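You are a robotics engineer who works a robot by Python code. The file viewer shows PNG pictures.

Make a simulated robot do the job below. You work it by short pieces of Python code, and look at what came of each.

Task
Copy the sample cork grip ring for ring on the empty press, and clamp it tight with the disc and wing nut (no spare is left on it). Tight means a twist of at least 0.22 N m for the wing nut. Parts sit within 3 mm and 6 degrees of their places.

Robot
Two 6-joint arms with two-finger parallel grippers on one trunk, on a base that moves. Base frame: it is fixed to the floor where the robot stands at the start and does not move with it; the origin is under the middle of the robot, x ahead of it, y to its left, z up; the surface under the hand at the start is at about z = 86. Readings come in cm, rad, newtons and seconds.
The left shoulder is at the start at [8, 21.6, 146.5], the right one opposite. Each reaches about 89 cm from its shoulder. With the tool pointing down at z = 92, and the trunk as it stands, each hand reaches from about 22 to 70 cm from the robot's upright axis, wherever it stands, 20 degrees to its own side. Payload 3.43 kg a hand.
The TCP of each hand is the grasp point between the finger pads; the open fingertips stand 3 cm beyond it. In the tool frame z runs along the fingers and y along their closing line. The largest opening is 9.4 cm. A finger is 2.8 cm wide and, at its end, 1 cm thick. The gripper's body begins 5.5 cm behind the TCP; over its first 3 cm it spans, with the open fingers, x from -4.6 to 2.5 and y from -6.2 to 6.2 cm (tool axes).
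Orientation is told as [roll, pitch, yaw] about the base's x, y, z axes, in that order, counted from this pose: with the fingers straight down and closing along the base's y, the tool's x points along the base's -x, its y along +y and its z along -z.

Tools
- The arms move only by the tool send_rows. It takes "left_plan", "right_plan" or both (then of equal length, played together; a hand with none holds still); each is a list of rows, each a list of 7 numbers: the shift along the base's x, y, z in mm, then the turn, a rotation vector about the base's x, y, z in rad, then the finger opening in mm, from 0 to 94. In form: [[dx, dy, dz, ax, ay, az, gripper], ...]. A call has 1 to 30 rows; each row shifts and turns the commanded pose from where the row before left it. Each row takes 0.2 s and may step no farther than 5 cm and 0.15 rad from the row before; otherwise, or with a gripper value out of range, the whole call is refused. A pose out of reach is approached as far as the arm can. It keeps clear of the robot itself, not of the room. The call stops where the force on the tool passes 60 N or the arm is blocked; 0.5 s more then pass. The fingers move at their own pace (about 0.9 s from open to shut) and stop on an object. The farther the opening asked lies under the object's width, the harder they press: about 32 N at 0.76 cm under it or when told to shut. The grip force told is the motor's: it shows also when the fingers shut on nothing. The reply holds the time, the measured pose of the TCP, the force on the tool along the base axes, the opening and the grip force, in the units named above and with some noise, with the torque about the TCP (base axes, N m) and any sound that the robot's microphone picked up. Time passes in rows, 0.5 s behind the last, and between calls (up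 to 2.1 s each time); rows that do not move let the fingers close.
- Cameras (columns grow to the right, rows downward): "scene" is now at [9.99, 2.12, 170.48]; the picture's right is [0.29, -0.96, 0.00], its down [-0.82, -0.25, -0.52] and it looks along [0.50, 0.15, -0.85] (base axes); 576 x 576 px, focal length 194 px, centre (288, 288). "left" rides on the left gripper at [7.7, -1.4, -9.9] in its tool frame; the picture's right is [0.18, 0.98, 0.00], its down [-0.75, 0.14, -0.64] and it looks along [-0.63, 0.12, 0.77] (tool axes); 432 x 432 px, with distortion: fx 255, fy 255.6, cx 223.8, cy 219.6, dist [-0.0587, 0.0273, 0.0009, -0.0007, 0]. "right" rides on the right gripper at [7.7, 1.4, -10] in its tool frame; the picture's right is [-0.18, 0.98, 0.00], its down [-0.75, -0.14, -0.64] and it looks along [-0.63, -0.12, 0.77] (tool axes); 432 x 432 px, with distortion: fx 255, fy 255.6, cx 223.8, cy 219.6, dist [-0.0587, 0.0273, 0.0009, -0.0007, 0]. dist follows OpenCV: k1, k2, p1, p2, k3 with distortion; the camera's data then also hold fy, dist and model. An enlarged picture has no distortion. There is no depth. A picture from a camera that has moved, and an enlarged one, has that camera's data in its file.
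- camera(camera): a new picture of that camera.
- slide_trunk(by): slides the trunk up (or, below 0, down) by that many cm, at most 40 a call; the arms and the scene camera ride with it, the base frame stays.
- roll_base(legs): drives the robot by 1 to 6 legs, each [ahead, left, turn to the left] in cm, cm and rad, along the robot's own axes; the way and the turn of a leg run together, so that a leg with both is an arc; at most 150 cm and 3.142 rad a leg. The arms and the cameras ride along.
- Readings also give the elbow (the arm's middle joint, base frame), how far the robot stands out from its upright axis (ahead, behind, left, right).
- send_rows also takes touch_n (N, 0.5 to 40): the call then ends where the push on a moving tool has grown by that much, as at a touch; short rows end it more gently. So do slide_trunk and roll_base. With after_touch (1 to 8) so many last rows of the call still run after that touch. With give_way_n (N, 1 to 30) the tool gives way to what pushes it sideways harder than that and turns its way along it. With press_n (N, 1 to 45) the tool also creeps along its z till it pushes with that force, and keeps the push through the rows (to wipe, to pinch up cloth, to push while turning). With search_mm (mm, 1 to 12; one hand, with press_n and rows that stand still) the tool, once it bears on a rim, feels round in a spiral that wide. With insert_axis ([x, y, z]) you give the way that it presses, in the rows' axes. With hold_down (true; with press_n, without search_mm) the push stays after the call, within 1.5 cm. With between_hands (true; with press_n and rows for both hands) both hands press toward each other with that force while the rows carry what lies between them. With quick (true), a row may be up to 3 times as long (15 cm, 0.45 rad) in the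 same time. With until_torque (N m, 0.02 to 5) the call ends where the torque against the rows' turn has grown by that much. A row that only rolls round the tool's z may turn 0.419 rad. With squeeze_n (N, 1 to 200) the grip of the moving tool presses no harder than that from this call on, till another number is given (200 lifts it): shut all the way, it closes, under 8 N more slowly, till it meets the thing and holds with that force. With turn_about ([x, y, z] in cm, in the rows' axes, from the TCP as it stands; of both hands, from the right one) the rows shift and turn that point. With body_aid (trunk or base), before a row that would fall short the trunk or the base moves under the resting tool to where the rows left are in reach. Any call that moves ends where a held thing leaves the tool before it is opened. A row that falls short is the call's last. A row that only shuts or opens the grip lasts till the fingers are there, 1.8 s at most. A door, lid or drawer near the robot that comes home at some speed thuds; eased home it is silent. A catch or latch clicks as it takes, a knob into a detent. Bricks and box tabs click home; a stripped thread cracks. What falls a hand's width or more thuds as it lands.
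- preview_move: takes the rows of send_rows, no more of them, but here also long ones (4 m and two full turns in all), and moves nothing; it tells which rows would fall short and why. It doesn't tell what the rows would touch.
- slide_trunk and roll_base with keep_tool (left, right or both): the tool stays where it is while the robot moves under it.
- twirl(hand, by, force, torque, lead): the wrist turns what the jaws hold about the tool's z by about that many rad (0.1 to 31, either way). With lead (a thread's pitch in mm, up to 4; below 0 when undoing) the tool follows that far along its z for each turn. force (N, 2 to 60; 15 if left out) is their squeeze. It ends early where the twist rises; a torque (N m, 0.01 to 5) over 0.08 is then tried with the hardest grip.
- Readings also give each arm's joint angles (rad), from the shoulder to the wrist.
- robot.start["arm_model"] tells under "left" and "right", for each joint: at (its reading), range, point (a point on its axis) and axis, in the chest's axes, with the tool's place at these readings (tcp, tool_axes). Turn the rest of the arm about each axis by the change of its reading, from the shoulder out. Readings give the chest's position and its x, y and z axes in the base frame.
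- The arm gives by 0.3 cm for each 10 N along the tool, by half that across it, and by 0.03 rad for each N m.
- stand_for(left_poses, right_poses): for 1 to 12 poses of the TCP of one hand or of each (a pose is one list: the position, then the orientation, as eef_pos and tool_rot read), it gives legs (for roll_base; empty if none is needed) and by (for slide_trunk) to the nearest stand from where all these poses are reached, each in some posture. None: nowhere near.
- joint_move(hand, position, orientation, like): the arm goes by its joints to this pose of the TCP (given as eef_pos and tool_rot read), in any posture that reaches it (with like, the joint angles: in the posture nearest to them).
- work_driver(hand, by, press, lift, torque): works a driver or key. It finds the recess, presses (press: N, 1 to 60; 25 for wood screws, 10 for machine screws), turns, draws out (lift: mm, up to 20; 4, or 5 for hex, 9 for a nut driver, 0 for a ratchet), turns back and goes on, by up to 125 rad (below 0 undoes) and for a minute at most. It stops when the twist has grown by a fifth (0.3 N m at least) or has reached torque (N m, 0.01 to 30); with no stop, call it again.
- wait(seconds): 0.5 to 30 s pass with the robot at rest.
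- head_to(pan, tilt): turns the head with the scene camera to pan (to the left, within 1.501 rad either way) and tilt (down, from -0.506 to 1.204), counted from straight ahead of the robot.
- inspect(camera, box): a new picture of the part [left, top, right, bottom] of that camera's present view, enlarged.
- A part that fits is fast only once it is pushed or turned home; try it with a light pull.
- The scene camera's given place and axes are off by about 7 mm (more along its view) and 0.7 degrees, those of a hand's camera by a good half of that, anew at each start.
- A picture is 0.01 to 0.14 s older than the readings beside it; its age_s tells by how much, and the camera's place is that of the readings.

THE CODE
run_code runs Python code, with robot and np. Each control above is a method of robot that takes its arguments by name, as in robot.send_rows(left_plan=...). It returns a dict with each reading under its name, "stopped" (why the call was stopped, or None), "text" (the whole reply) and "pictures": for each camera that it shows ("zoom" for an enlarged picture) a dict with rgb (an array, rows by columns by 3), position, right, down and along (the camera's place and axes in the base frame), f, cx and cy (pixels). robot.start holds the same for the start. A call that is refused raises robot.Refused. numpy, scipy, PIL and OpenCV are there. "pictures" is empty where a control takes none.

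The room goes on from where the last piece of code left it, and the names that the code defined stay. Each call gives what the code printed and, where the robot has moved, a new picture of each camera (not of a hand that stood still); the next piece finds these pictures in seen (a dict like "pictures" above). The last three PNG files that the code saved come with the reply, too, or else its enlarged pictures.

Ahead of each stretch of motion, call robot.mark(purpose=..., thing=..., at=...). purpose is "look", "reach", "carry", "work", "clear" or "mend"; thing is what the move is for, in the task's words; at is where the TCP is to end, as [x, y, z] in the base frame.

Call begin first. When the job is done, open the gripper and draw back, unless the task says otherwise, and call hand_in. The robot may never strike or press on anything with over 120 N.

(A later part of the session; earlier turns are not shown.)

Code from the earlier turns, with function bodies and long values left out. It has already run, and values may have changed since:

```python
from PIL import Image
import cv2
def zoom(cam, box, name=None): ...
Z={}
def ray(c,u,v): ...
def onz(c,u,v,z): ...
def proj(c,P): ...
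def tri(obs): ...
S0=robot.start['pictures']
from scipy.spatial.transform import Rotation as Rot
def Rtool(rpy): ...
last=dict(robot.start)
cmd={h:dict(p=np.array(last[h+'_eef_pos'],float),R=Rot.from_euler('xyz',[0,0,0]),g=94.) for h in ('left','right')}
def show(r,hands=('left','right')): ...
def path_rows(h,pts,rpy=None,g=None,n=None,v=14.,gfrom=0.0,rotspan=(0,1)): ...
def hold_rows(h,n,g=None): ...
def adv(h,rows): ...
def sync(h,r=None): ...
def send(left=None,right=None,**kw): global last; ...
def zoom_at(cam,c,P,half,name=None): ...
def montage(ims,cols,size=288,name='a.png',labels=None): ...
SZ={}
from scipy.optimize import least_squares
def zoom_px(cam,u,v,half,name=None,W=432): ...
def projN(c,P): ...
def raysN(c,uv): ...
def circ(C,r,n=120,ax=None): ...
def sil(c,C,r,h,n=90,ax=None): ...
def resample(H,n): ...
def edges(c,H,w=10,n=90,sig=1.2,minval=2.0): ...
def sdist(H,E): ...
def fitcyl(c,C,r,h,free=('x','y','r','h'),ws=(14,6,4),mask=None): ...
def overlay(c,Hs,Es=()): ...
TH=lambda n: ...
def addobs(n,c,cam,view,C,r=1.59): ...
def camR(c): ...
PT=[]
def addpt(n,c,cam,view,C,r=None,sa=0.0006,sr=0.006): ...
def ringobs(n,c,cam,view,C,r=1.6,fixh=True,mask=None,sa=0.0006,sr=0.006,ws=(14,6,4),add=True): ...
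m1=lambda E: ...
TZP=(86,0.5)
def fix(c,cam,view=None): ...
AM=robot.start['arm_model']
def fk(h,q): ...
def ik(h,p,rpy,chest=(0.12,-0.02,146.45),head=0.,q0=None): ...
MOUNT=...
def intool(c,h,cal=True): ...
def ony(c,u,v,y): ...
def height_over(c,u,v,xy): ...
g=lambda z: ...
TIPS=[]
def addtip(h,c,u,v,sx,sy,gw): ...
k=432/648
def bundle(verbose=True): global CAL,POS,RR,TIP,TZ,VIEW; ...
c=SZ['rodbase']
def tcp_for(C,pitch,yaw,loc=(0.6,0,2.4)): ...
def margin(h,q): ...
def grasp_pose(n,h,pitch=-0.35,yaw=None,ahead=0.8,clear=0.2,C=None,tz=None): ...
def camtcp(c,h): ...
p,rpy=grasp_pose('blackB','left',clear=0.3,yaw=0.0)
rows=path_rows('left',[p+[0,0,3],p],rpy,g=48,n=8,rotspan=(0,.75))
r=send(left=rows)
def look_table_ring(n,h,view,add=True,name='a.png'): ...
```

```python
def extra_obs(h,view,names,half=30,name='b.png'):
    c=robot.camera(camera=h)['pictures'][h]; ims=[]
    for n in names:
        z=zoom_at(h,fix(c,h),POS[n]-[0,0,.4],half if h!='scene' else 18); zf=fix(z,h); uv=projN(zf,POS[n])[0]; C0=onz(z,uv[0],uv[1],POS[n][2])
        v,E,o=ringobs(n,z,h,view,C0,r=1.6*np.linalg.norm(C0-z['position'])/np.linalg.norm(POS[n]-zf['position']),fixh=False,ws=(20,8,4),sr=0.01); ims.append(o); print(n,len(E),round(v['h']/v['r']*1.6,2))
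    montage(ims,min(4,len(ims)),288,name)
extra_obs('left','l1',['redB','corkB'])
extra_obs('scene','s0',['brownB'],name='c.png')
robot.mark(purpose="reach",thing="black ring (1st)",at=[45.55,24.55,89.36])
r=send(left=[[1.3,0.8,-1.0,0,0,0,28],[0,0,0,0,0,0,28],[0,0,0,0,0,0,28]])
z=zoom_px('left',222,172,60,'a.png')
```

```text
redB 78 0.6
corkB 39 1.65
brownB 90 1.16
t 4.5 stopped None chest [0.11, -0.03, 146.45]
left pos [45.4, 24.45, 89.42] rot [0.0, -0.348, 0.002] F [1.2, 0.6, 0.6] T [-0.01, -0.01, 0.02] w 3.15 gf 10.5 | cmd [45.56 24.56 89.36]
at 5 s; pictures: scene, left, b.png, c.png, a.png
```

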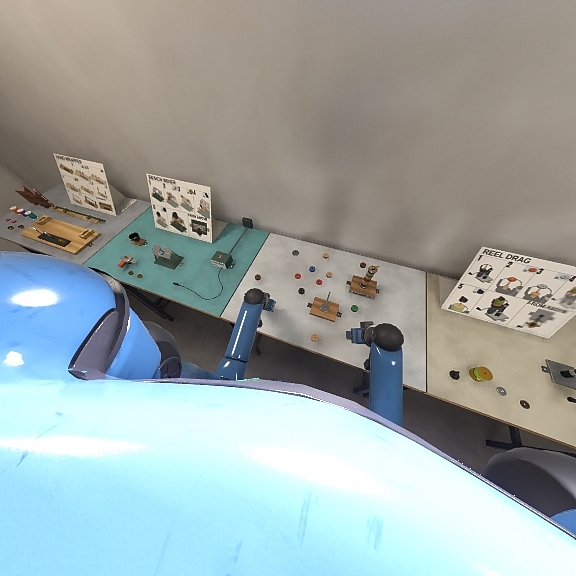

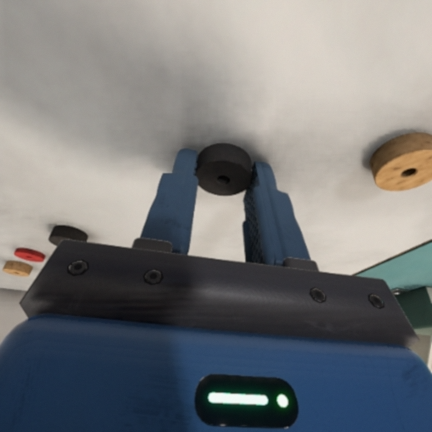

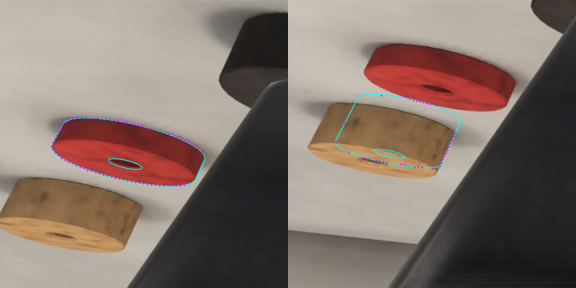

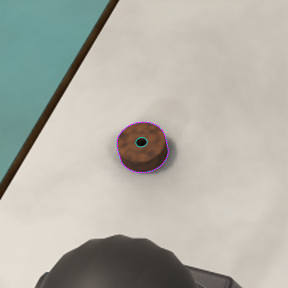

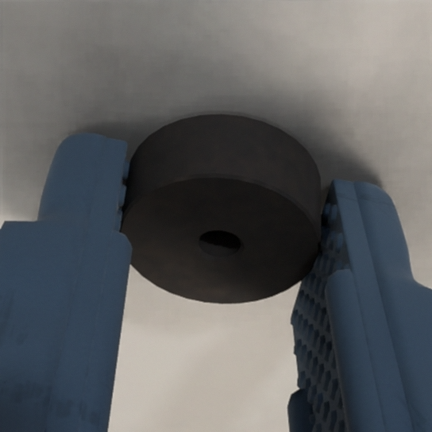

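```python
print(r['text'])
print(camtcp(z,'left')[0])
bad=PT.pop(-2); print(bad['n'])
zz=zoom_px('left',19,269,30); zf=fix(zz,'left'); uv=projN(zf,POS['corkB'])[0]; print(uv)
C0=onz(zz,127,240,87.12)
v,E,o=ringobs('corkB',zz,'left','l1',C0,r=1.55,fixh=False,ws=(8,5,4),sr=0.01); print(v,len(E)); Image.fromarray(o).save('a.png')
bundle()
```

```text
time: 4.5
left_eef_pos: [45.4, 24.45, 89.42]
left_tool_rot: [0.0, -0.348, 0.002]
left_force: [1.2, 0.6, 0.6]
left_mean force: [0.04, 0.25, 0.58]
left_torque: [-0.01, -0.01, 0.02]
left_grip_width: 3.15
left_gripper_force: 10.5
left_joint angles: [0.096, -0.138, 0.0, 1.782, 0.033, -1.295, -0.098]
left_elbow: [6.68, 21.48, 110.27]
right_eef_pos: [39.17, -14.98, 99.99]
right_tool_rot: [0.002, -0.351, 0.296]
right_force: [-0.7, -0.4, 0.5]
right_mean force: [-0.03, 0.36, 0.1]
right_torque: [-0.02, 0.02, -0.03]
right_grip_width: 5.98
right_gripper_force: 0.0
right_joint angles: [-0.182, -0.264, 0.0, 2.231, 0.042, -1.618, -0.105]
right_elbow: [2.41, -22.42, 110.53]
left joints allow a turn about the tool's z of: [2.793, -2.967]
trunk travel left (down, up): [-79.6, 4.4]
robot x, y, heading: [-0.11, -0.0, 0.0]
stands out: [47.8, 33.2, 30.5, 30.4]
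chest position: [0.11, -0.03, 146.45]
chest axes: [[1.0, 0.0, -0.0002], [0.0, 1.0, 0.0], [0.0002, 0.0, 1.0]]
head pan, tilt: [0.295, 1.021]
[45.48 24.49 89.48]
corkB
[140.35 230.92]
{'x': np.float64(72.2236157214522), 'y': np.float64(0.3569068113234163), 'z': np.float64(87.12), 'r': np.float64(1.5670736340096105), 'h': np.float64(1.230736740865751)} 89
table 85.97 +- 0.1 R 1.596 tip [1.39 0.11 2.98] cost 15.4
scene [-0.27  0.27  0.66] [ 0.4  -0.76  0.42] +- [0.3  0.36 0.22] [0.23 0.19 0.13]
left [-0.09  0.24 -0.32] [-0.22  0.64 -0.13] +- [0.05 0.08 0.13] [0.17 0.16 0.13]
right [ 0.33 -0.19 -0.11] [ 0.44  0.19 -0.37] +- [0.05 0.07 0.13] [0.14 0.14 0.11]
blackA [59.29 11.68 87.22] [0.11 0.06 0.1 ]
blackB [45.94 24.52 87.23] [0.09 0.04 0.1 ]
blue [74.25  9.67 87.22] [0.15 0.08 0.11]
brownA [ 84.49 -15.98  87.22] [0.2  0.11 0.11]
brownB [60.94 35.83 87.22] [0.13 0.08 0.1 ]
corkA [85.52  4.56 87.22] [0.2  0.1  0.11]
corkB [73.09  0.29 87.23] [0.14 0.07 0.11]
corkC [37.96  0.12 87.22] [0.09 0.06 0.1 ]
corkD [42.81 33.81 87.22] [0.1  0.06 0.11]
disc [83.17 21.51 86.55] [0.21 0.11 0.14]
green [ 57.14 -14.68  87.22] [0.1  0.05 0.1 ]
redA [67.85 15.92 86.59] [0.13 0.07 0.11]
redB [67.24  4.39 86.58] [0.13 0.06 0.1 ]
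rodbase [52.7  -1.18 88.57] [0.15 0.07 0.23]
rodtop [ 52.7   -1.18 102.51] [0.15 0.07 0.26]
at 5 s; pictures: a.png
```

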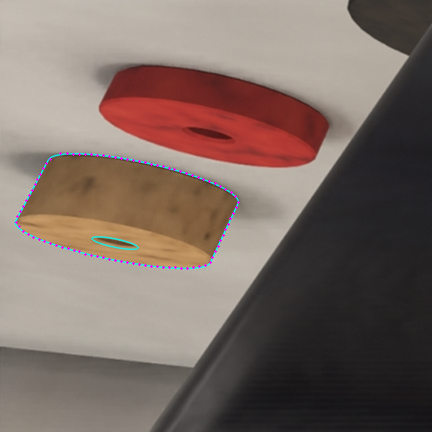

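```python
def held_fit(h,n,loc0=None,ax0=None,name='a.png',pitch=-0.35,freeax=False,ws=(14,6,4),half=48):
    """top centre of the held ring in the tool frame, from its outline (y fixed by nothing, size known)"""
    r=2.0 if n=='disc' else RR; th=TH(n)-0.06
    Rp=Rtool([0,pitch,0]); up=Rp.T@np.array([0,0,1.])
    c=robot.camera(camera=h)['pictures'][h]
    z=zoom_at(h,intool(c,h),np.array(loc0)-up*th/2,half); zt=intool(z,h)
    def axof(p): return Rot.from_rotvec([0,p[3],0]).apply(up) if len(p)>3 else up
    HH=lambda p: sil(zt,p[:3],r,th,ax=axof(p))
    p=np.array(list(loc0)+([0.] if freeax else []))
    for w in ws:
        E=edges(zt,HH(p),w,n=140)
        # drop points at the fingers
        D=raysN(zt,E); mid=p[:3]-up*th/2; t=np.linalg.norm(mid-zt['position']); Y=(zt['position']+D/np.linalg.norm(D,axis=1)[:,None]*t)[:,1]
        E=E[abs(Y-p[1])<r*(0.8 if n[:3]=='bla' else 0.9)]
        p=least_squares(lambda p:sdist(HH(p),E),p,loss='cauchy',f_scale=0.7,x_scale=0.1).x
    d=sdist(HH(p),E); 
    Image.fromarray(overlay(z,[HH(p),projN(zt,circ(p[:3],0.37,ax=axof(p)))],[E[abs(d)<1.5]])).save(name)
    print('held',n,'top centre in tool',p[:3],'tilt deg',np.degrees(p[3:]),'inliers',(abs(d)<1.5).sum(),'/',len(E))
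    return p[:3],axof(p),z
t,Rt=camtcp(z,'left'); loc0=Rt.T@(POS['blackB']-t); print(loc0)
loc,ax,_=held_fit('left','blackB',loc0)
YAW={'left':-0.4,'right':0.4}
def hover_pose(h,n,loc,gap,pitch=-0.35,rod=None):
    rpy=[0,pitch,YAW[h]]; rod=POS['rodtop'] if rod is None else rod
    return rod+[0,0,gap+TH(n)]-Rtool(rpy)@loc, rpy
p,rpy=hover_pose('left','blackB',loc,2.2); print(p)
c0=cmd['left']['p']
rows=path_rows('left',[c0+[0.2,-0.5,4],p+[-1.5,7,-0.8],p],rpy,g=24.5,n=12,rotspan=(.15,1))
print(robot.preview_move(left_plan=rows)['text'], np.abs(np.array(rows)[:,:3]).max())
robot.mark(purpose="carry",thing="black ring (1st) to the press rod",at=[float(x) for x in p])
r=send(left=rows)
loc,ax,zh=held_fit('left','blackB',loc,name='b.png'); print(camtcp(zh,'left')[0])
```

```text
[0.33 0.02 2.27]
held blackB top centre in tool [0.29 0.   2.18] tilt deg [] inliers 76 / 76
[ 52.26  -0.99 108.13]
every row is in reach 41.2998678556842
t 7.4 stopped None chest [0.12, -0.02, 146.45]
left pos [52.32, -1.19, 108.18] rot [0.0, -0.345, -0.398] F [-0.4, -0.2, -0.2] T [0.03, 0.03, 0.0] w 3.09 gf 26.8 | cmd [ 52.26  -0.99 108.13]
held blackB top centre in tool [ 0.28 -0.    2.2 ] tilt deg [] inliers 76 / 76
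[ 52.39  -1.14 108.19]
at 7 s; pictures: scene, left, a.png, b.png
```

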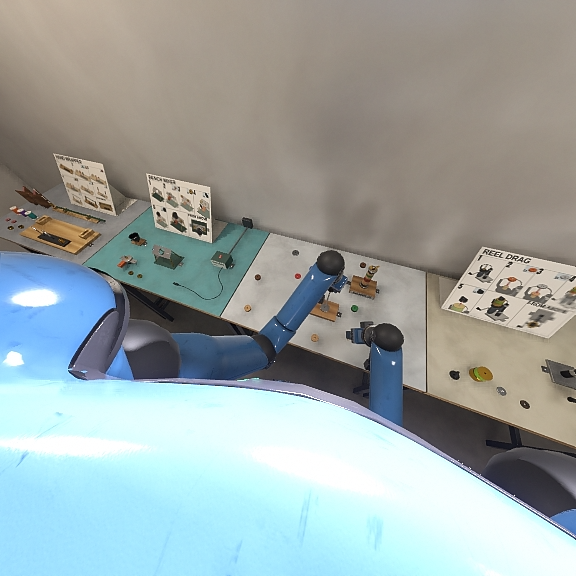

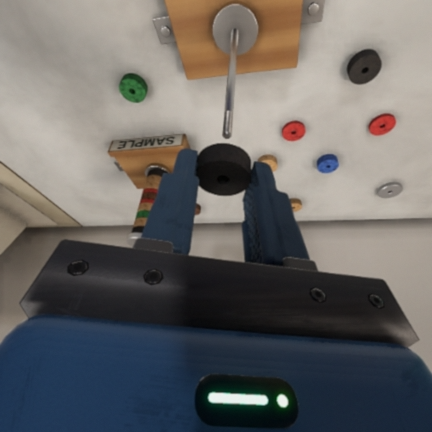

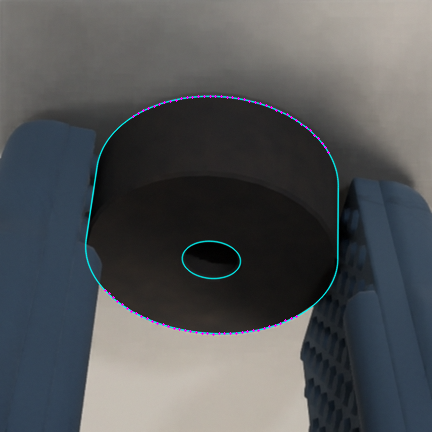

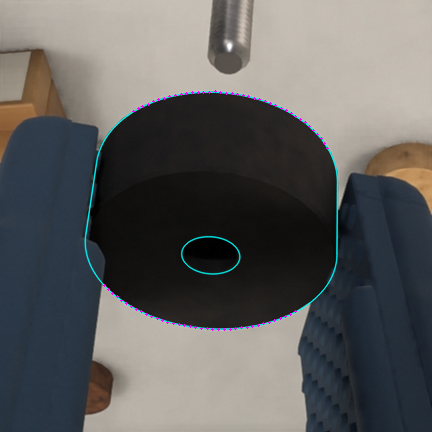

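```python
extra_obs('left','l2',['green','blackA','redA','redB','blue'],name='a.png')
zt=zoom_px('left',227,130,24); zb=zoom_px('left',235,32,32); zs=zoom_px('left',150,205,42); zd=zoom_px('left',389,189,28)
montage([zt['rgb'],zb['rgb'],zs['rgb'][::-1,::-1],zd['rgb']],2,648,'b.png')
print(projN(fix(zt,'left'),POS['rodtop'])*1.5,projN(fix(zb,'left'),POS['rodbase'])*1.5)
```

```text
green 90 1.2
blackA 90 1.18
redA 90 0.55
redB 90 0.56
blue 90 1.2
[[339.19 384.14]] [[328.65 321.08]]
at 7 s; pictures: a.png, b.png
```

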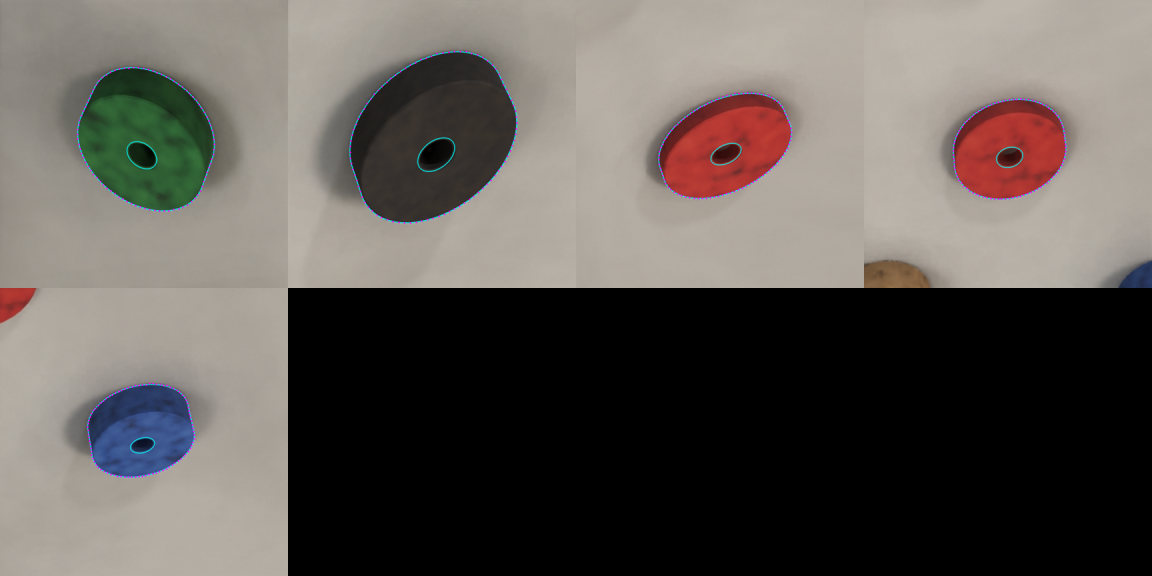

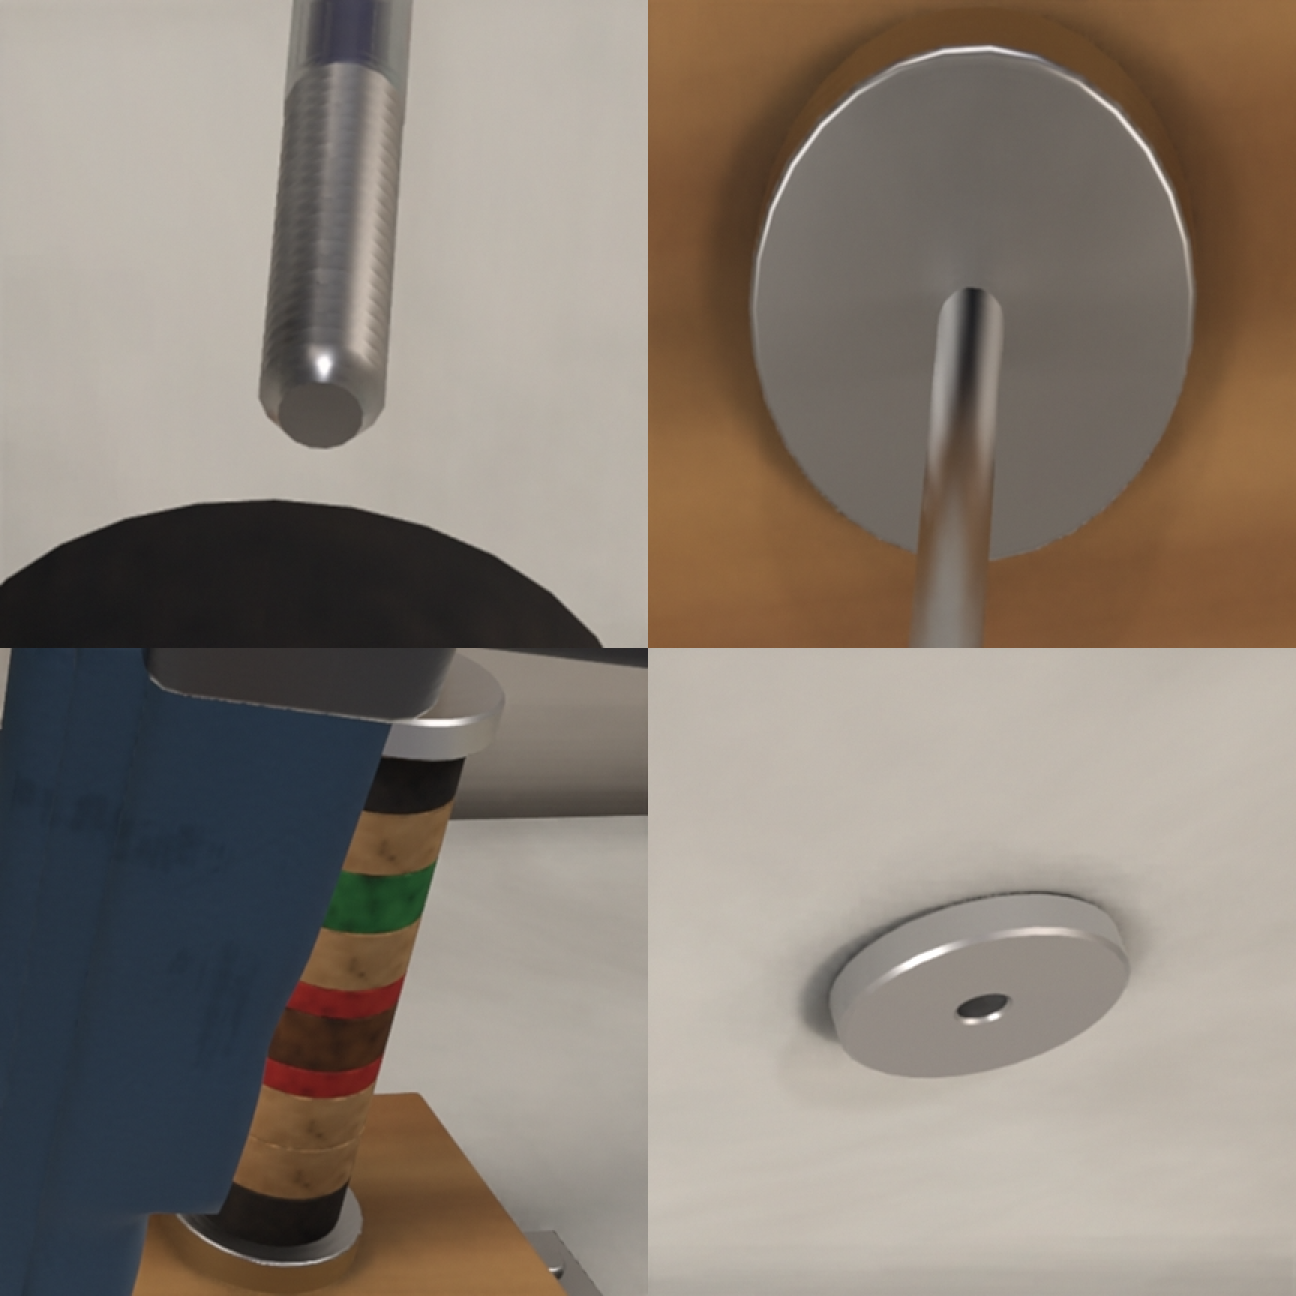

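```python
def fitcircle(c,C,r,ws=(6,4,3),mask=None,n=60,minval=1.0):
    p=np.array([C[0],C[1],r]); HH=lambda p: projN(c,circ([p[0],p[1],C[2]],p[2]))
    for w in ws:
        E=edges(c,HH(p),w,n=n,minval=minval)
        if mask is not None: E=E[mask(E)]
        p=least_squares(lambda p:sdist(HH(p),E),p,loss='cauchy',f_scale=0.7,x_scale=0.05).x
    return np.array([p[0],p[1],C[2]]),p[2],overlay(c,[HH(p)],[E])
Ct,rt,o1=fitcircle(zt,onz(zt,321/1.5,415/1.5,102.5),0.2); Cb,rb_,o2=fitcircle(zb,onz(zb,323/1.5,322/1.5,88.6),2.0)
print(Ct,rt,Cb,rb_)
addpt('rodtop',zt,'left','l2',Ct); addpt('rodbase',zb,'left','l2',Cb,sa=0.001); addpt('disc',zd,'left','l2',onz(zd,334/1.5,360.5/1.5,86.6),sa=0.001)
montage([o1,o2],2,432)
bundle()
t,Rt=camtcp(zt,'left'); ringc=t+Rt@loc
zf=fix(zt,'left'); uv=projN(zt,Ct)[0]
print('ring',ringc,'rod in this view',onz(zf,uv[0],uv[1],POS['rodtop'][2]))
loc,ax,zh=held_fit('left','blackB',loc,name='b.png'); print(t+Rt@loc)
```

```text
[ 52.62  -1.33 102.5 ] 0.19802284319550847 [52.59 -1.34 88.6 ] 2.0510861605027477
table 86.02 +- 0.09 R 1.595 tip [1.39 0.12 2.99] cost 18.0
scene [-0.17  0.14  0.55] [ 0.32 -0.82  0.45] +- [0.26 0.27 0.18] [0.18 0.17 0.12]
left [-0.06  0.26 -0.34] [-0.14  0.55 -0.18] +- [0.04 0.07 0.11] [0.13 0.11 0.08]
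right [ 0.32 -0.19 -0.16] [ 0.44  0.21 -0.38] +- [0.04 0.07 0.12] [0.14 0.14 0.1 ]
blackA [59.23 11.66 87.27] [0.1  0.05 0.1 ]
blackB [45.91 24.52 87.27] [0.09 0.04 0.09]
blue [74.19  9.66 87.27] [0.13 0.07 0.1 ]
brownA [ 84.4  -15.99  87.27] [0.18 0.1  0.1 ]
brownB [60.88 35.81 87.27] [0.12 0.07 0.1 ]
corkA [85.44  4.55 87.27] [0.17 0.09 0.1 ]
corkB [73.02  0.27 87.28] [0.13 0.06 0.1 ]
corkC [37.91  0.09 87.26] [0.08 0.05 0.09]
corkD [42.78 33.8  87.27] [0.09 0.06 0.1 ]
disc [83.08 21.48 86.66] [0.18 0.1  0.13]
green [ 57.09 -14.7   87.27] [0.09 0.05 0.09]
redA [67.78 15.91 86.63] [0.11 0.06 0.1 ]
redB [67.19  4.36 86.63] [0.11 0.05 0.1 ]
rodbase [52.62 -1.21 88.68] [0.12 0.04 0.2 ]
rodtop [ 52.62  -1.21 102.76] [0.12 0.04 0.14]
ring [ 52.85  -1.33 106.03] rod in this view [ 52.64  -1.24 102.76]
held blackB top centre in tool [0.29 0.01 2.18] tilt deg [] inliers 76 / 76
[ 52.83  -1.32 106.04]
at 7 s; pictures: a.png, b.png
```

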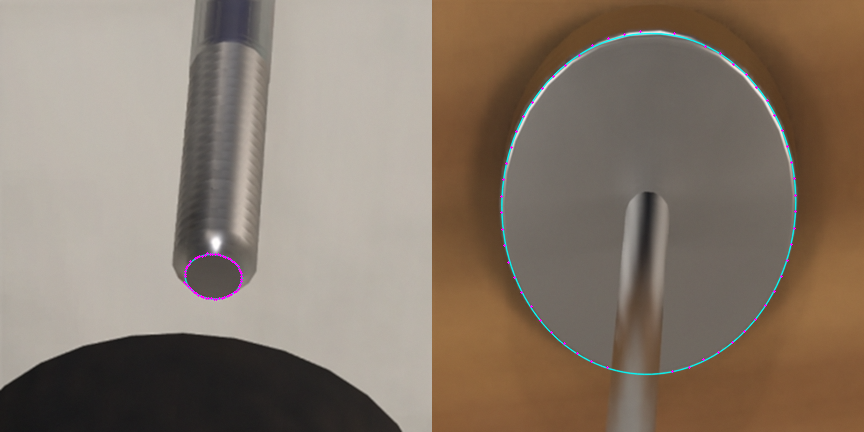

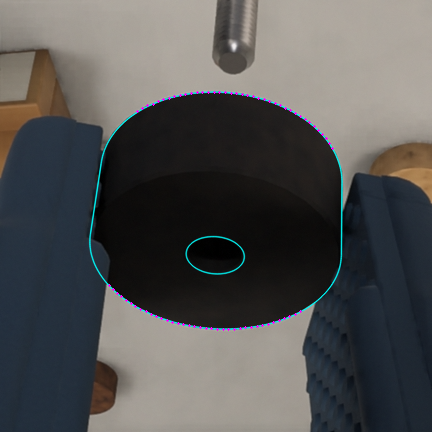

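```python
g=24.5
rows=[[-1.4,0.6,-5,0,0,0,g],[-0.8,0.3,-5,0,0,0,g]]+[[0,0,-5,0,0,0,g]]+[[0,0,-3,0,0,0,g]]*4+[[0,0,-4,0,0,0,g]]*3
robot.mark(purpose="carry",thing="black ring (1st) onto the press rod",at=[52.1,-1.0,104.2])
r=send(left=rows,touch_n=4); print(r['text'].split('\n')[0])
z=zoom_px('left',222,165,55,'a.png'); t,Rt=camtcp(z,'left'); print(t,t+Rt@loc)
```

```text
t 10.0 stopped stopped in row 10 (left hand): the force on the tool changed by as much as was asked; the commanded pose now lies on the row's line, as far along as the tool got chest [0.13, -0.08, 146.45]
left pos [52.18, -0.95, 104.69] rot [-0.001, -0.353, -0.397] F [1.3, -1.3, 0.8] T [-0.04, -0.03, 0.0] w 3.09 gf 26.9 | cmd [ 52.18  -0.95 104.69]
time: 10.0
[ 52.13  -0.77 104.77] [ 52.57  -0.96 102.62]
at 10 s; pictures: scene, left, a.png
```

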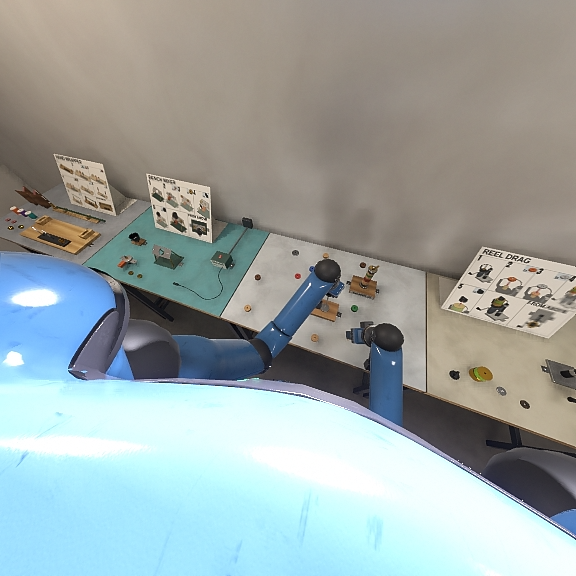

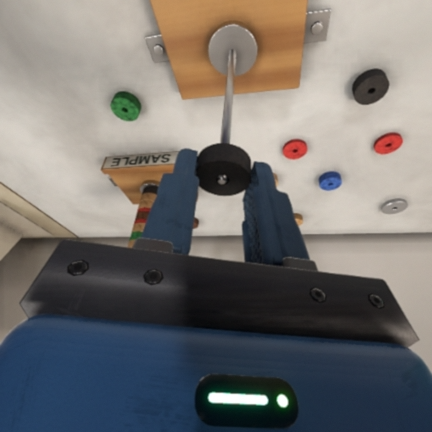

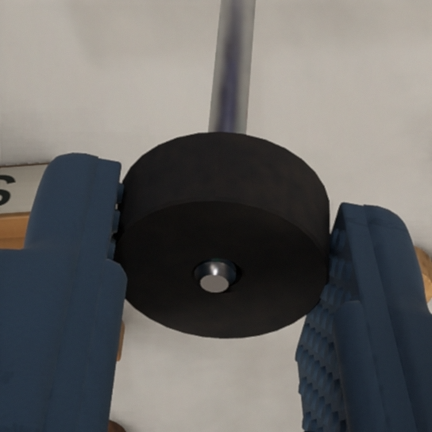

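```python
rows=[[0,-0.5,-5,0,0,0,g]]+[[0,0,-10,0,0,0,g]]*6
robot.mark(purpose="carry",thing="black ring (1st) down the press rod",at=[52.2,-1.0,98.2])
r=send(left=rows,give_way_n=3,touch_n=12); print(r['text'])
z=zoom_px('left',222,190,75,'a.png'); t,Rt=camtcp(z,'left'); print(t,t+Rt@loc)
```

```text
t 13.0 stopped None chest [0.17, -0.08, 146.45]
left pos [52.21, -1.03, 98.32] rot [0.001, -0.355, -0.399] F [3.9, -2.5, 1.4] T [-0.08, -0.06, 0.04] w 3.09 gf 27.5 | cmd [52.18 -1.   98.19]
time: 13.0
left_eef_pos: [52.21, -1.03, 98.32]
left_tool_rot: [0.001, -0.355, -0.399]
left_force: [3.9, -2.5, 1.4]
left_torque: [-0.08, -0.06, 0.04]
left_grip_width: 3.09
left_gripper_force: 27.5
left_joint angles: [-0.485, 0.204, 0.0, 1.665, -0.03, -1.517, 0.084]
left_elbow: [17.89, 16.18, 111.9]
right_eef_pos: [39.31, -14.93, 99.96]
right_tool_rot: [0.005, -0.352, 0.296]
right_force: [0.8, -0.1, -0.5]
right_torque: [0.01, -0.02, 0.02]
right_grip_width: 5.98
right_gripper_force: 0.1
right_joint angles: [-0.182, -0.264, 0.0, 2.231, 0.042, -1.618, -0.105]
right_elbow: [2.41, -22.42, 110.53]
left joints allow a turn about the tool's z of: [2.967, -2.793]
trunk travel left (down, up): [-79.6, 4.4]
robot x, y, heading: [-0.11, -0.0, 0.0]
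stands out: [55.2, 33.2, 31.0, 30.5]
chest position: [0.17, -0.08, 146.45]
chest axes: [[1.0, 0.0, -0.0006], [0.0, 1.0, 0.0003], [0.0006, -0.0003, 1.0]]
head pan, tilt: [0.295, 1.021]
[52.04 -0.92 98.26] [52.49 -1.11 96.11]
at 13 s; pictures: scene, left, a.png
```

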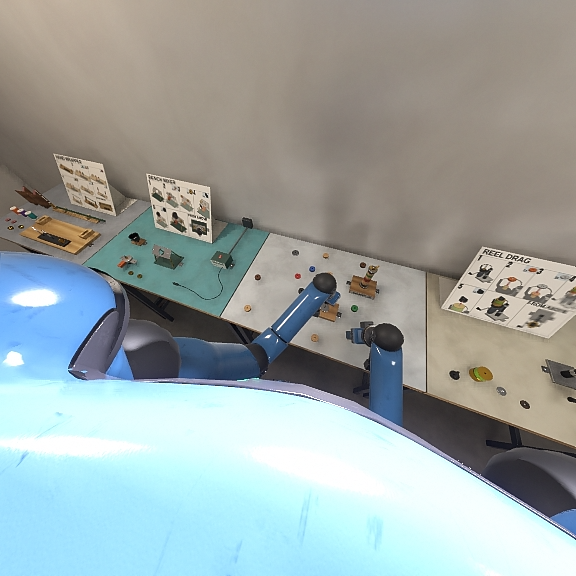

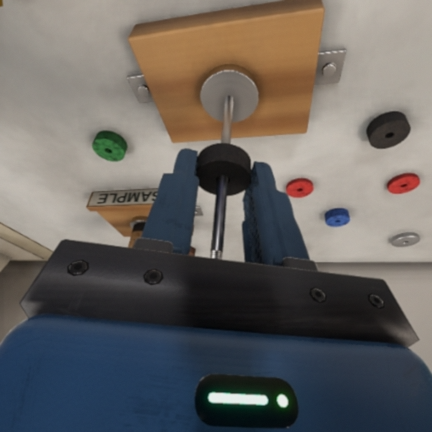

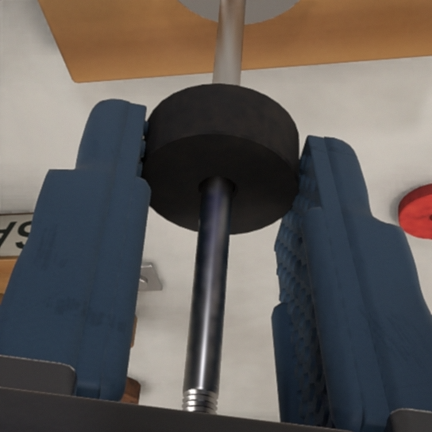

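```python
robot.mark(purpose="clear",thing="black ring (1st)",at=[52.2,-1.0,98.3])
r=send(left=[[0,0,0,0,0,0,48]])
z=zoom_px('left',228,125,75,'a.png'); t,Rt=camtcp(z,'left'); print(t,t+Rt@loc)
```

```text
t 13.9 stopped None chest [0.1, -0.02, 146.45]
left pos [52.2, -1.0, 98.37] rot [0.0, -0.351, -0.398] F [1.1, 0.2, 0.1] T [-0.02, 0.0, -0.02] w 4.78 gf 0.1 | cmd [52.18 -1.   98.19]
[51.99 -0.9  98.35] [52.43 -1.08 96.2 ]
at 14 s; pictures: scene, left, a.png
```

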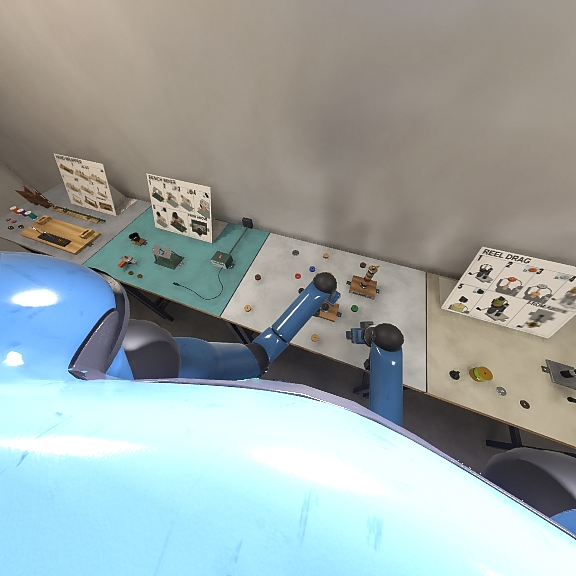

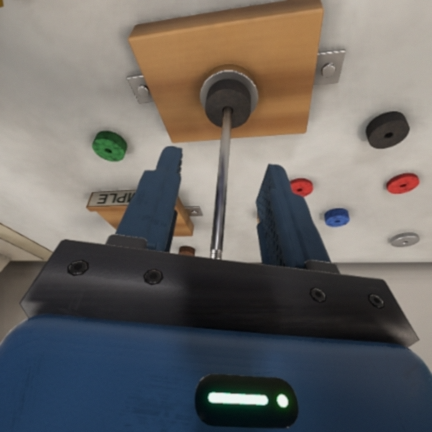

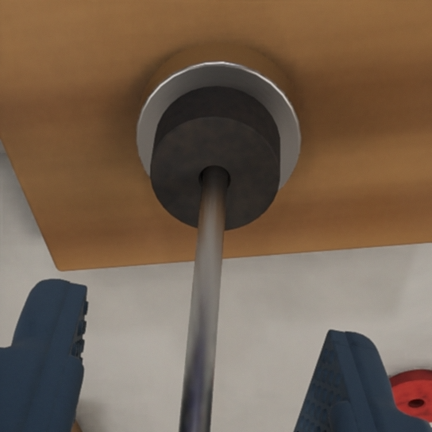

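```python
def fwd(h): 
    y=cmd[h]['R'].apply([0,1,0]); f=np.cross(y,[0,0,1]); return f/np.linalg.norm(f)
F=lambda p:[round(float(x),2) for x in p]
def chk(**kw):
    t=robot.preview_move(**{h+'_plan':v for h,v in kw.items()})['text']; print('preview:',t)
    for v in kw.values():
        a=np.array(v); assert np.linalg.norm(a[:,:3],axis=1).max()<50 and np.linalg.norm(a[:,3:6],axis=1).max()<0.15,(np.linalg.norm(a[:,:3],axis=1).max(),np.linalg.norm(a[:,3:6],axis=1).max())
    assert t.startswith('every row')
extra_obs('left','l3',['green','blackA','redA','blue'],name='c.png')
pl,rl=grasp_pose('corkD','left',clear=0.2,yaw=0.15,ahead=0.7); pr,rr_=grasp_pose('corkC','right',clear=0.25,yaw=0.45,ahead=0.7)
c0=cmd['left']['p']; f=fwd('left')
L=path_rows('left',[c0-f*3+[0,0,.5],c0-f*5.5+[0,2.5,.8],pl+[0,-3,4.5],pl+[0,-0.1,1.8],pl],rl,g=48,n=16,rotspan=(.25,.85))
Rr=hold_rows('right',8)+path_rows('right',[pr+[0,-0.3,2.5],pr],rr_,g=48,n=8,rotspan=(0,.8))
chk(left=L,right=Rr)
robot.mark(purpose="reach",thing="cork rings (2nd and 3rd)",at=F(pr))
r=send(left=L,right=Rr)
W,z=look_table_ring('corkC','right','r2',name='a.png')
W2,z2=look_table_ring('corkD','left','l4',name='b.png')
```

```text
green 90 1.2
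blackA 87 1.19
redA 90 0.58
blue 90 1.22
preview: every row is in reach
t 17.7 stopped None chest [0.1, -0.03, 146.45]
left pos [42.18, 33.82, 89.58] rot [0.001, -0.346, 0.148] F [-1.2, -0.2, 0.1] T [0.0, 0.02, 0.02] w 4.78 gf 0.0 | cmd [42.35 33.73 89.51]
right pos [37.56, -0.04, 89.49] rot [0.002, -0.347, 0.444] F [-0.4, 0.7, -0.2] T [0.0, -0.01, 0.04] w 4.8 gf 0.1 | cmd [37.52 -0.09 89.56]
corkC seen at [37.81  0.17 87.12] npts 72 camtcp [37.65  0.14 89.42] ahead 0.44 side -0.04 clear 0.26
corkD seen at [42.79 33.84 87.28] npts 72 camtcp [42.14 33.9  89.67] ahead 0.91 side -0.16 clear 0.35
at 18 s; pictures: scene, right, left, c.png, a.png, b.png
```

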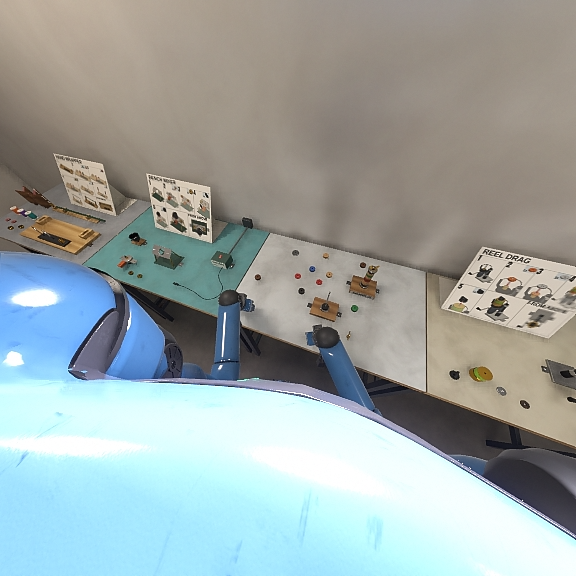

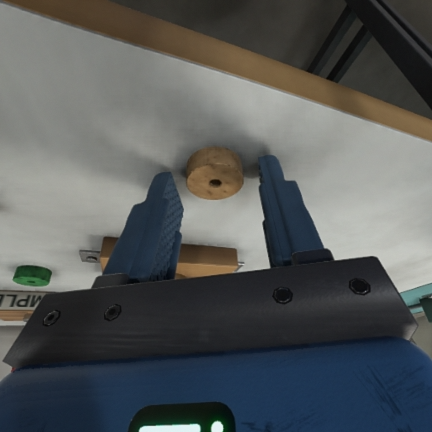

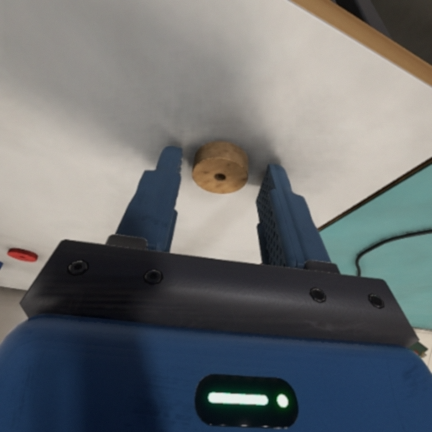

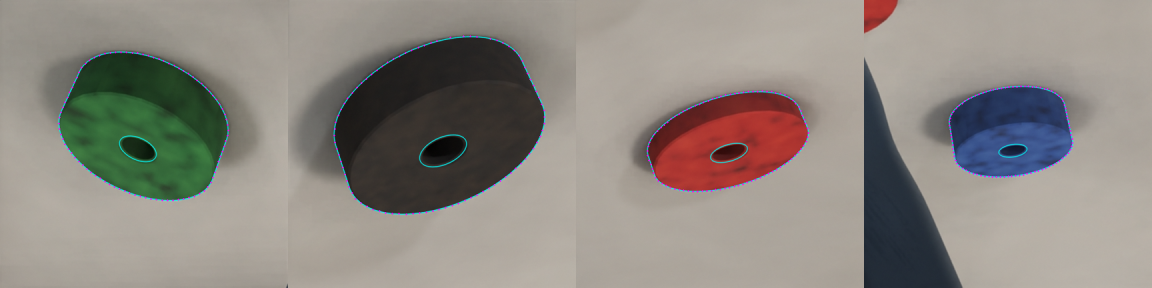

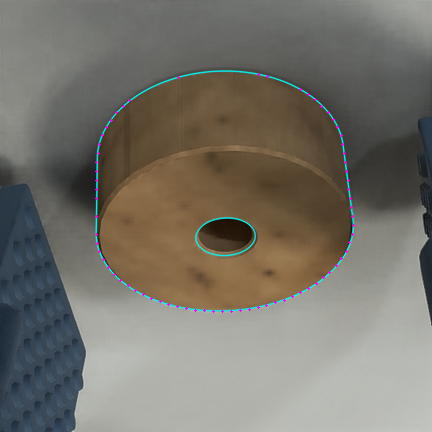

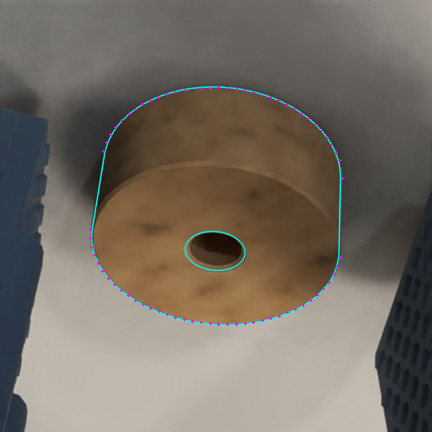

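```python
def bundle(verbose=True):
    global CAL,POS,TZ,RR,VIEW,TIP
    cams=['scene','left','right']; names=sorted({o['n'] for o in PT}); views=sorted({o['view'] for o in PT})
    isring=lambda n: n[:3] in('cor','bro','red','bla','blu','gre','dis')
    def un(p):
        cal={c:p[6*i:6*i+6] for i,c in enumerate(cams)}; k=18; tz,rr=p[k],p[k+1]; tip=p[k+2:k+5]; k+=5
        pos={n:p[k+3*i:k+3*i+3] for i,n in enumerate(names)}; k+=3*len(names)
        vw={v:p[k+6*i:k+6*i+6] for i,v in enumerate(views)}
        return cal,tz,rr,pos,vw,tip
    def res(p,parts=False):
        cal,tz,rr,pos,vw,tip=un(p); out=[]; det=[]; RM={}
        for o in PT:
            q=cal[o['cam']]+vw[o['view']]
            if o['view'] not in RM: RM[o['view']]=cv2.Rodrigues(q[3:])[0]
            X=RM[o['view']].T@(o['R'].T@(pos[o['n']]-o['pos'])-q[:3]); L=np.linalg.norm(X)
            e=list((X/L-o['d'])/o['sa'])
            if o['k']: e.append((L/(o['k']*rr)-1)/o['sr'])
            out+=e
            if parts: det.append((o['view'],o['n'],np.round(e,1)))
        for o in TIPS:
            q=cal[o['h']]; P=np.array([o['sx']*tip[0],o['sy']*(o['g']/2+tip[1]),tip[2]])
            X=cv2.Rodrigues(q[3:])[0].T@(o['R'].T@(P-o['pos'])-q[:3]); e=list((X/np.linalg.norm(X)-o['d'])/0.003); out+=e
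            if parts: det.append((o['h'],'tip',np.round(e,1)))
        for c in cams:
            s=1 if c=='scene' else .6
            out+=list(cal[c][:3]/(np.array([.5,.5,.9])*s))+list(cal[c][3:]/(0.009*s))
        for v in views: out+=list(vw[v][:3]/VN[0])+list(vw[v][3:]/VN[1])
        for n in names:
            if isring(n): out.append((pos[n][2]-tz-TH(n)+0.02)/(0.1 if n=='disc' else 0.02))
        out+=list((pos['rodtop']-pos['rodbase'])[:2]/0.01)
        out.append((pos['rodbase'][2]-tz-2.6)/0.2)
        out+=[(tz-TZP[0])/TZP[1],(rr-1.6)/0.01,(tip[0]-1.38)/0.05,(tip[1]-0.1)/0.08,(tip[2]-3.0)/0.1]
        return det if parts else np.array(out)
    p0=list(np.r_[CAL['scene'],CAL['left'],CAL['right']])+[TZ,RR]+list(TIP)
    for n in names:
        o=[o for o in PT if o['n']==n][0]; d=o['R']@o['d']
        p0+=list(POS[n] if n in POS else o['pos']+d*(87.2-o['pos'][2])/d[2])
    p0+=[0]*(6*len(views))
    s=least_squares(res,np.array(p0,float),loss='soft_l1',f_scale=2,x_scale='jac',max_nfev=25)
    CAL,TZ,RR,POS,VIEW,TIP=un(s.x); sd=np.sqrt(np.diag(np.linalg.pinv(s.jac.T@s.jac))); c2,t2,r2,p2,_,_=un(sd)
    print('table',round(TZ,2),'+-',round(t2,2),'R',round(RR,3),'tip',TIP,'cost',round(s.cost,1))
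    for c in cams: print(c,CAL[c][:3],np.degrees(CAL[c][3:]))
    for n in names:
        if verbose is True or n in verbose: print(n,POS[n],p2[n])
    for d in res(s.x,True):
        if abs(d[2]).max()>2.5: print('  big',d)
VN=(0.08,0.002)
extra_obs('right','r2',['green'],name='c.png'); extra_obs('left','l4',['redA'],name='c.png')
bundle(['rodtop','rodbase','corkC','corkD'])
for v in VIEW: print(v,VIEW[v][:3],np.degrees(VIEW[v][3:]))
t,Rt=camtcp(z,'right'); loc0=Rt.T@(W-t); loc0[1]=0
robot.mark(purpose="reach",thing="cork ring (2nd)",at=F(cmd['right']['p']))
r=send(right=[[0,0,0,0,0,0,24.5]])
loc,ax,_=held_fit('right','corkC',loc0,name='c.png')
assert 2.9<r['right_grip_width']<3.25
p,rpy=hover_pose('right','corkC',loc,2.1)
c0=cmd['right']['p']
rows=path_rows('right',[c0+[0.3,0,4],p+[-6,0.3,-0.8],p],rpy,n=10,rotspan=(.15,1))
chk(right=rows)
robot.mark(purpose="carry",thing="cork ring (2nd) to the press rod",at=F(p))
r=send(right=rows)
loc,ax,zh=held_fit('right','corkC',loc,name='b.png'); print(camtcp(zh,'right')[0])
```

```text
green 87 1.26
redA 90 0.61
table 85.93 +- 0.11 R 1.596 tip [1.39 0.1  3.  ] cost 18.2
scene [-0.18  0.02  0.63] [ 0.23 -0.8   0.53]
left [-0.03  0.26 -0.27] [-0.06  0.47 -0.16]
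right [ 0.3  -0.17 -0.09] [ 0.58  0.26 -0.27]
corkC [37.92  0.15 87.17] [0.1  0.05 0.11]
corkD [42.83 33.85 87.18] [0.11 0.07 0.11]
rodbase [52.61 -1.18 88.6 ] [0.13 0.05 0.21]
rodtop [ 52.61  -1.18 102.71] [0.13 0.05 0.15]
l0 [0.02 0.05 0.02] [-0.08  0.03  0.  ]
l1 [ 0.03 -0.04 -0.01] [0.05 0.04 0.03]
l2 [ 0.05 -0.04 -0.02] [0.05 0.01 0.  ]
l3 [-0.01  0.03  0.07] [-0.05  0.01 -0.05]
l4 [-0.   -0.03  0.01] [0.04 0.01 0.03]
r0 [-0.01 -0.09 -0.03] [ 0.08 -0.01 -0.01]
r1 [-0.04  0.03 -0.05] [-0.02 -0.01 -0.04]
r2 [-0.04  0.1   0.  ] [-0.02 -0.02  0.04]
s0 [-0.  0.  0.] [ 0.01 -0.03  0.02]
t 18.4 stopped None chest [0.1, -0.02, 146.45]
right pos [37.59, -0.08, 89.53] rot [0.002, -0.347, 0.444] F [0.2, 0.1, -0.3] T [-0.03, -0.02, 0.0] w 3.09 gf 19.3 | cmd [37.52 -0.09 89.56]
held corkC top centre in tool [0.56 0.   2.27] tilt deg [] inliers 69 / 83
preview: every row is in reach
t 20.9 stopped None chest [0.09, -0.02, 146.45]
right pos [52.41, -1.36, 108.49] rot [0.003, -0.352, 0.396] F [-0.4, -0.8, -0.6] T [-0.03, 0.01, -0.01] w 3.1 gf 25.1 | cmd [ 52.39  -1.28 108.41]
held corkC top centre in tool [0.56 0.01 2.28] tilt deg [] inliers 83 / 85
[ 52.44  -1.32 108.45]
at 21 s; pictures: scene, right, c.png, b.png
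```

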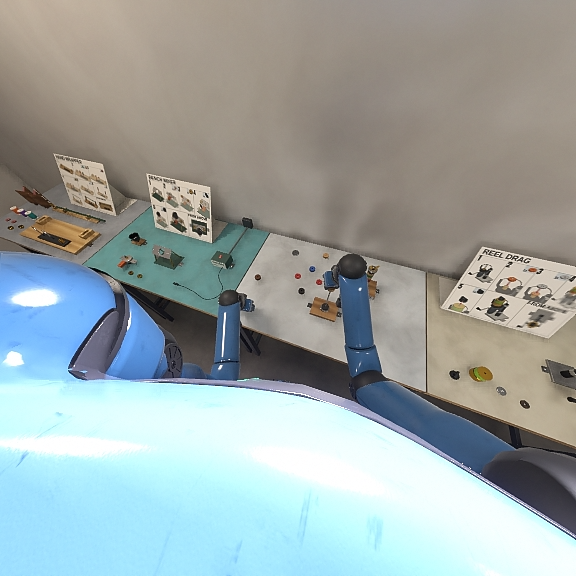

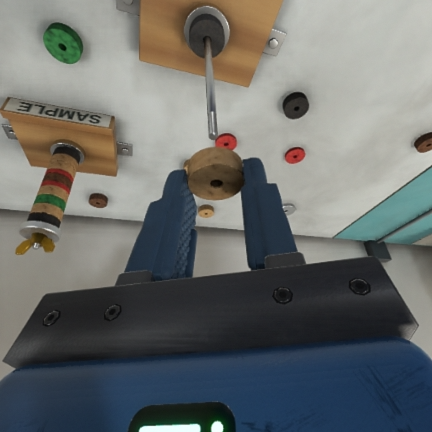

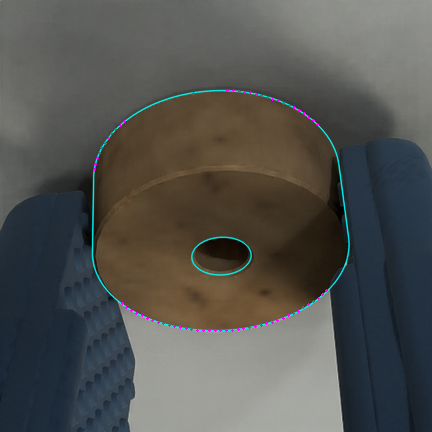

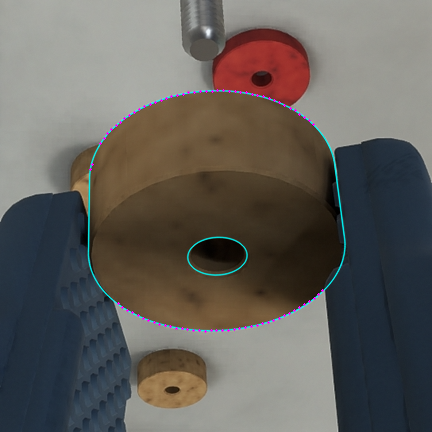

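```python
extra_obs('right','r3',['green','blackA','redA','corkA','brownA'],name='c.png')
zt=zoom_px('right',213,130,24); zn=zoom_px('right',38,235,34); zb=zoom_px('right',207,34,32)
montage([zt['rgb'],zn['rgb'],zb['rgb']],2,648,'b.png')
Z['samplenut']=zn
print(projN(fix(zt,'right'),POS['rodtop'])*1.5)
```

```text
green 90 1.2
blackA 90 1.2
redA 90 0.59
corkA 88 1.24
brownA 90 1.23
[[340.82 467.52]]
at 21 s; pictures: c.png, b.png
```

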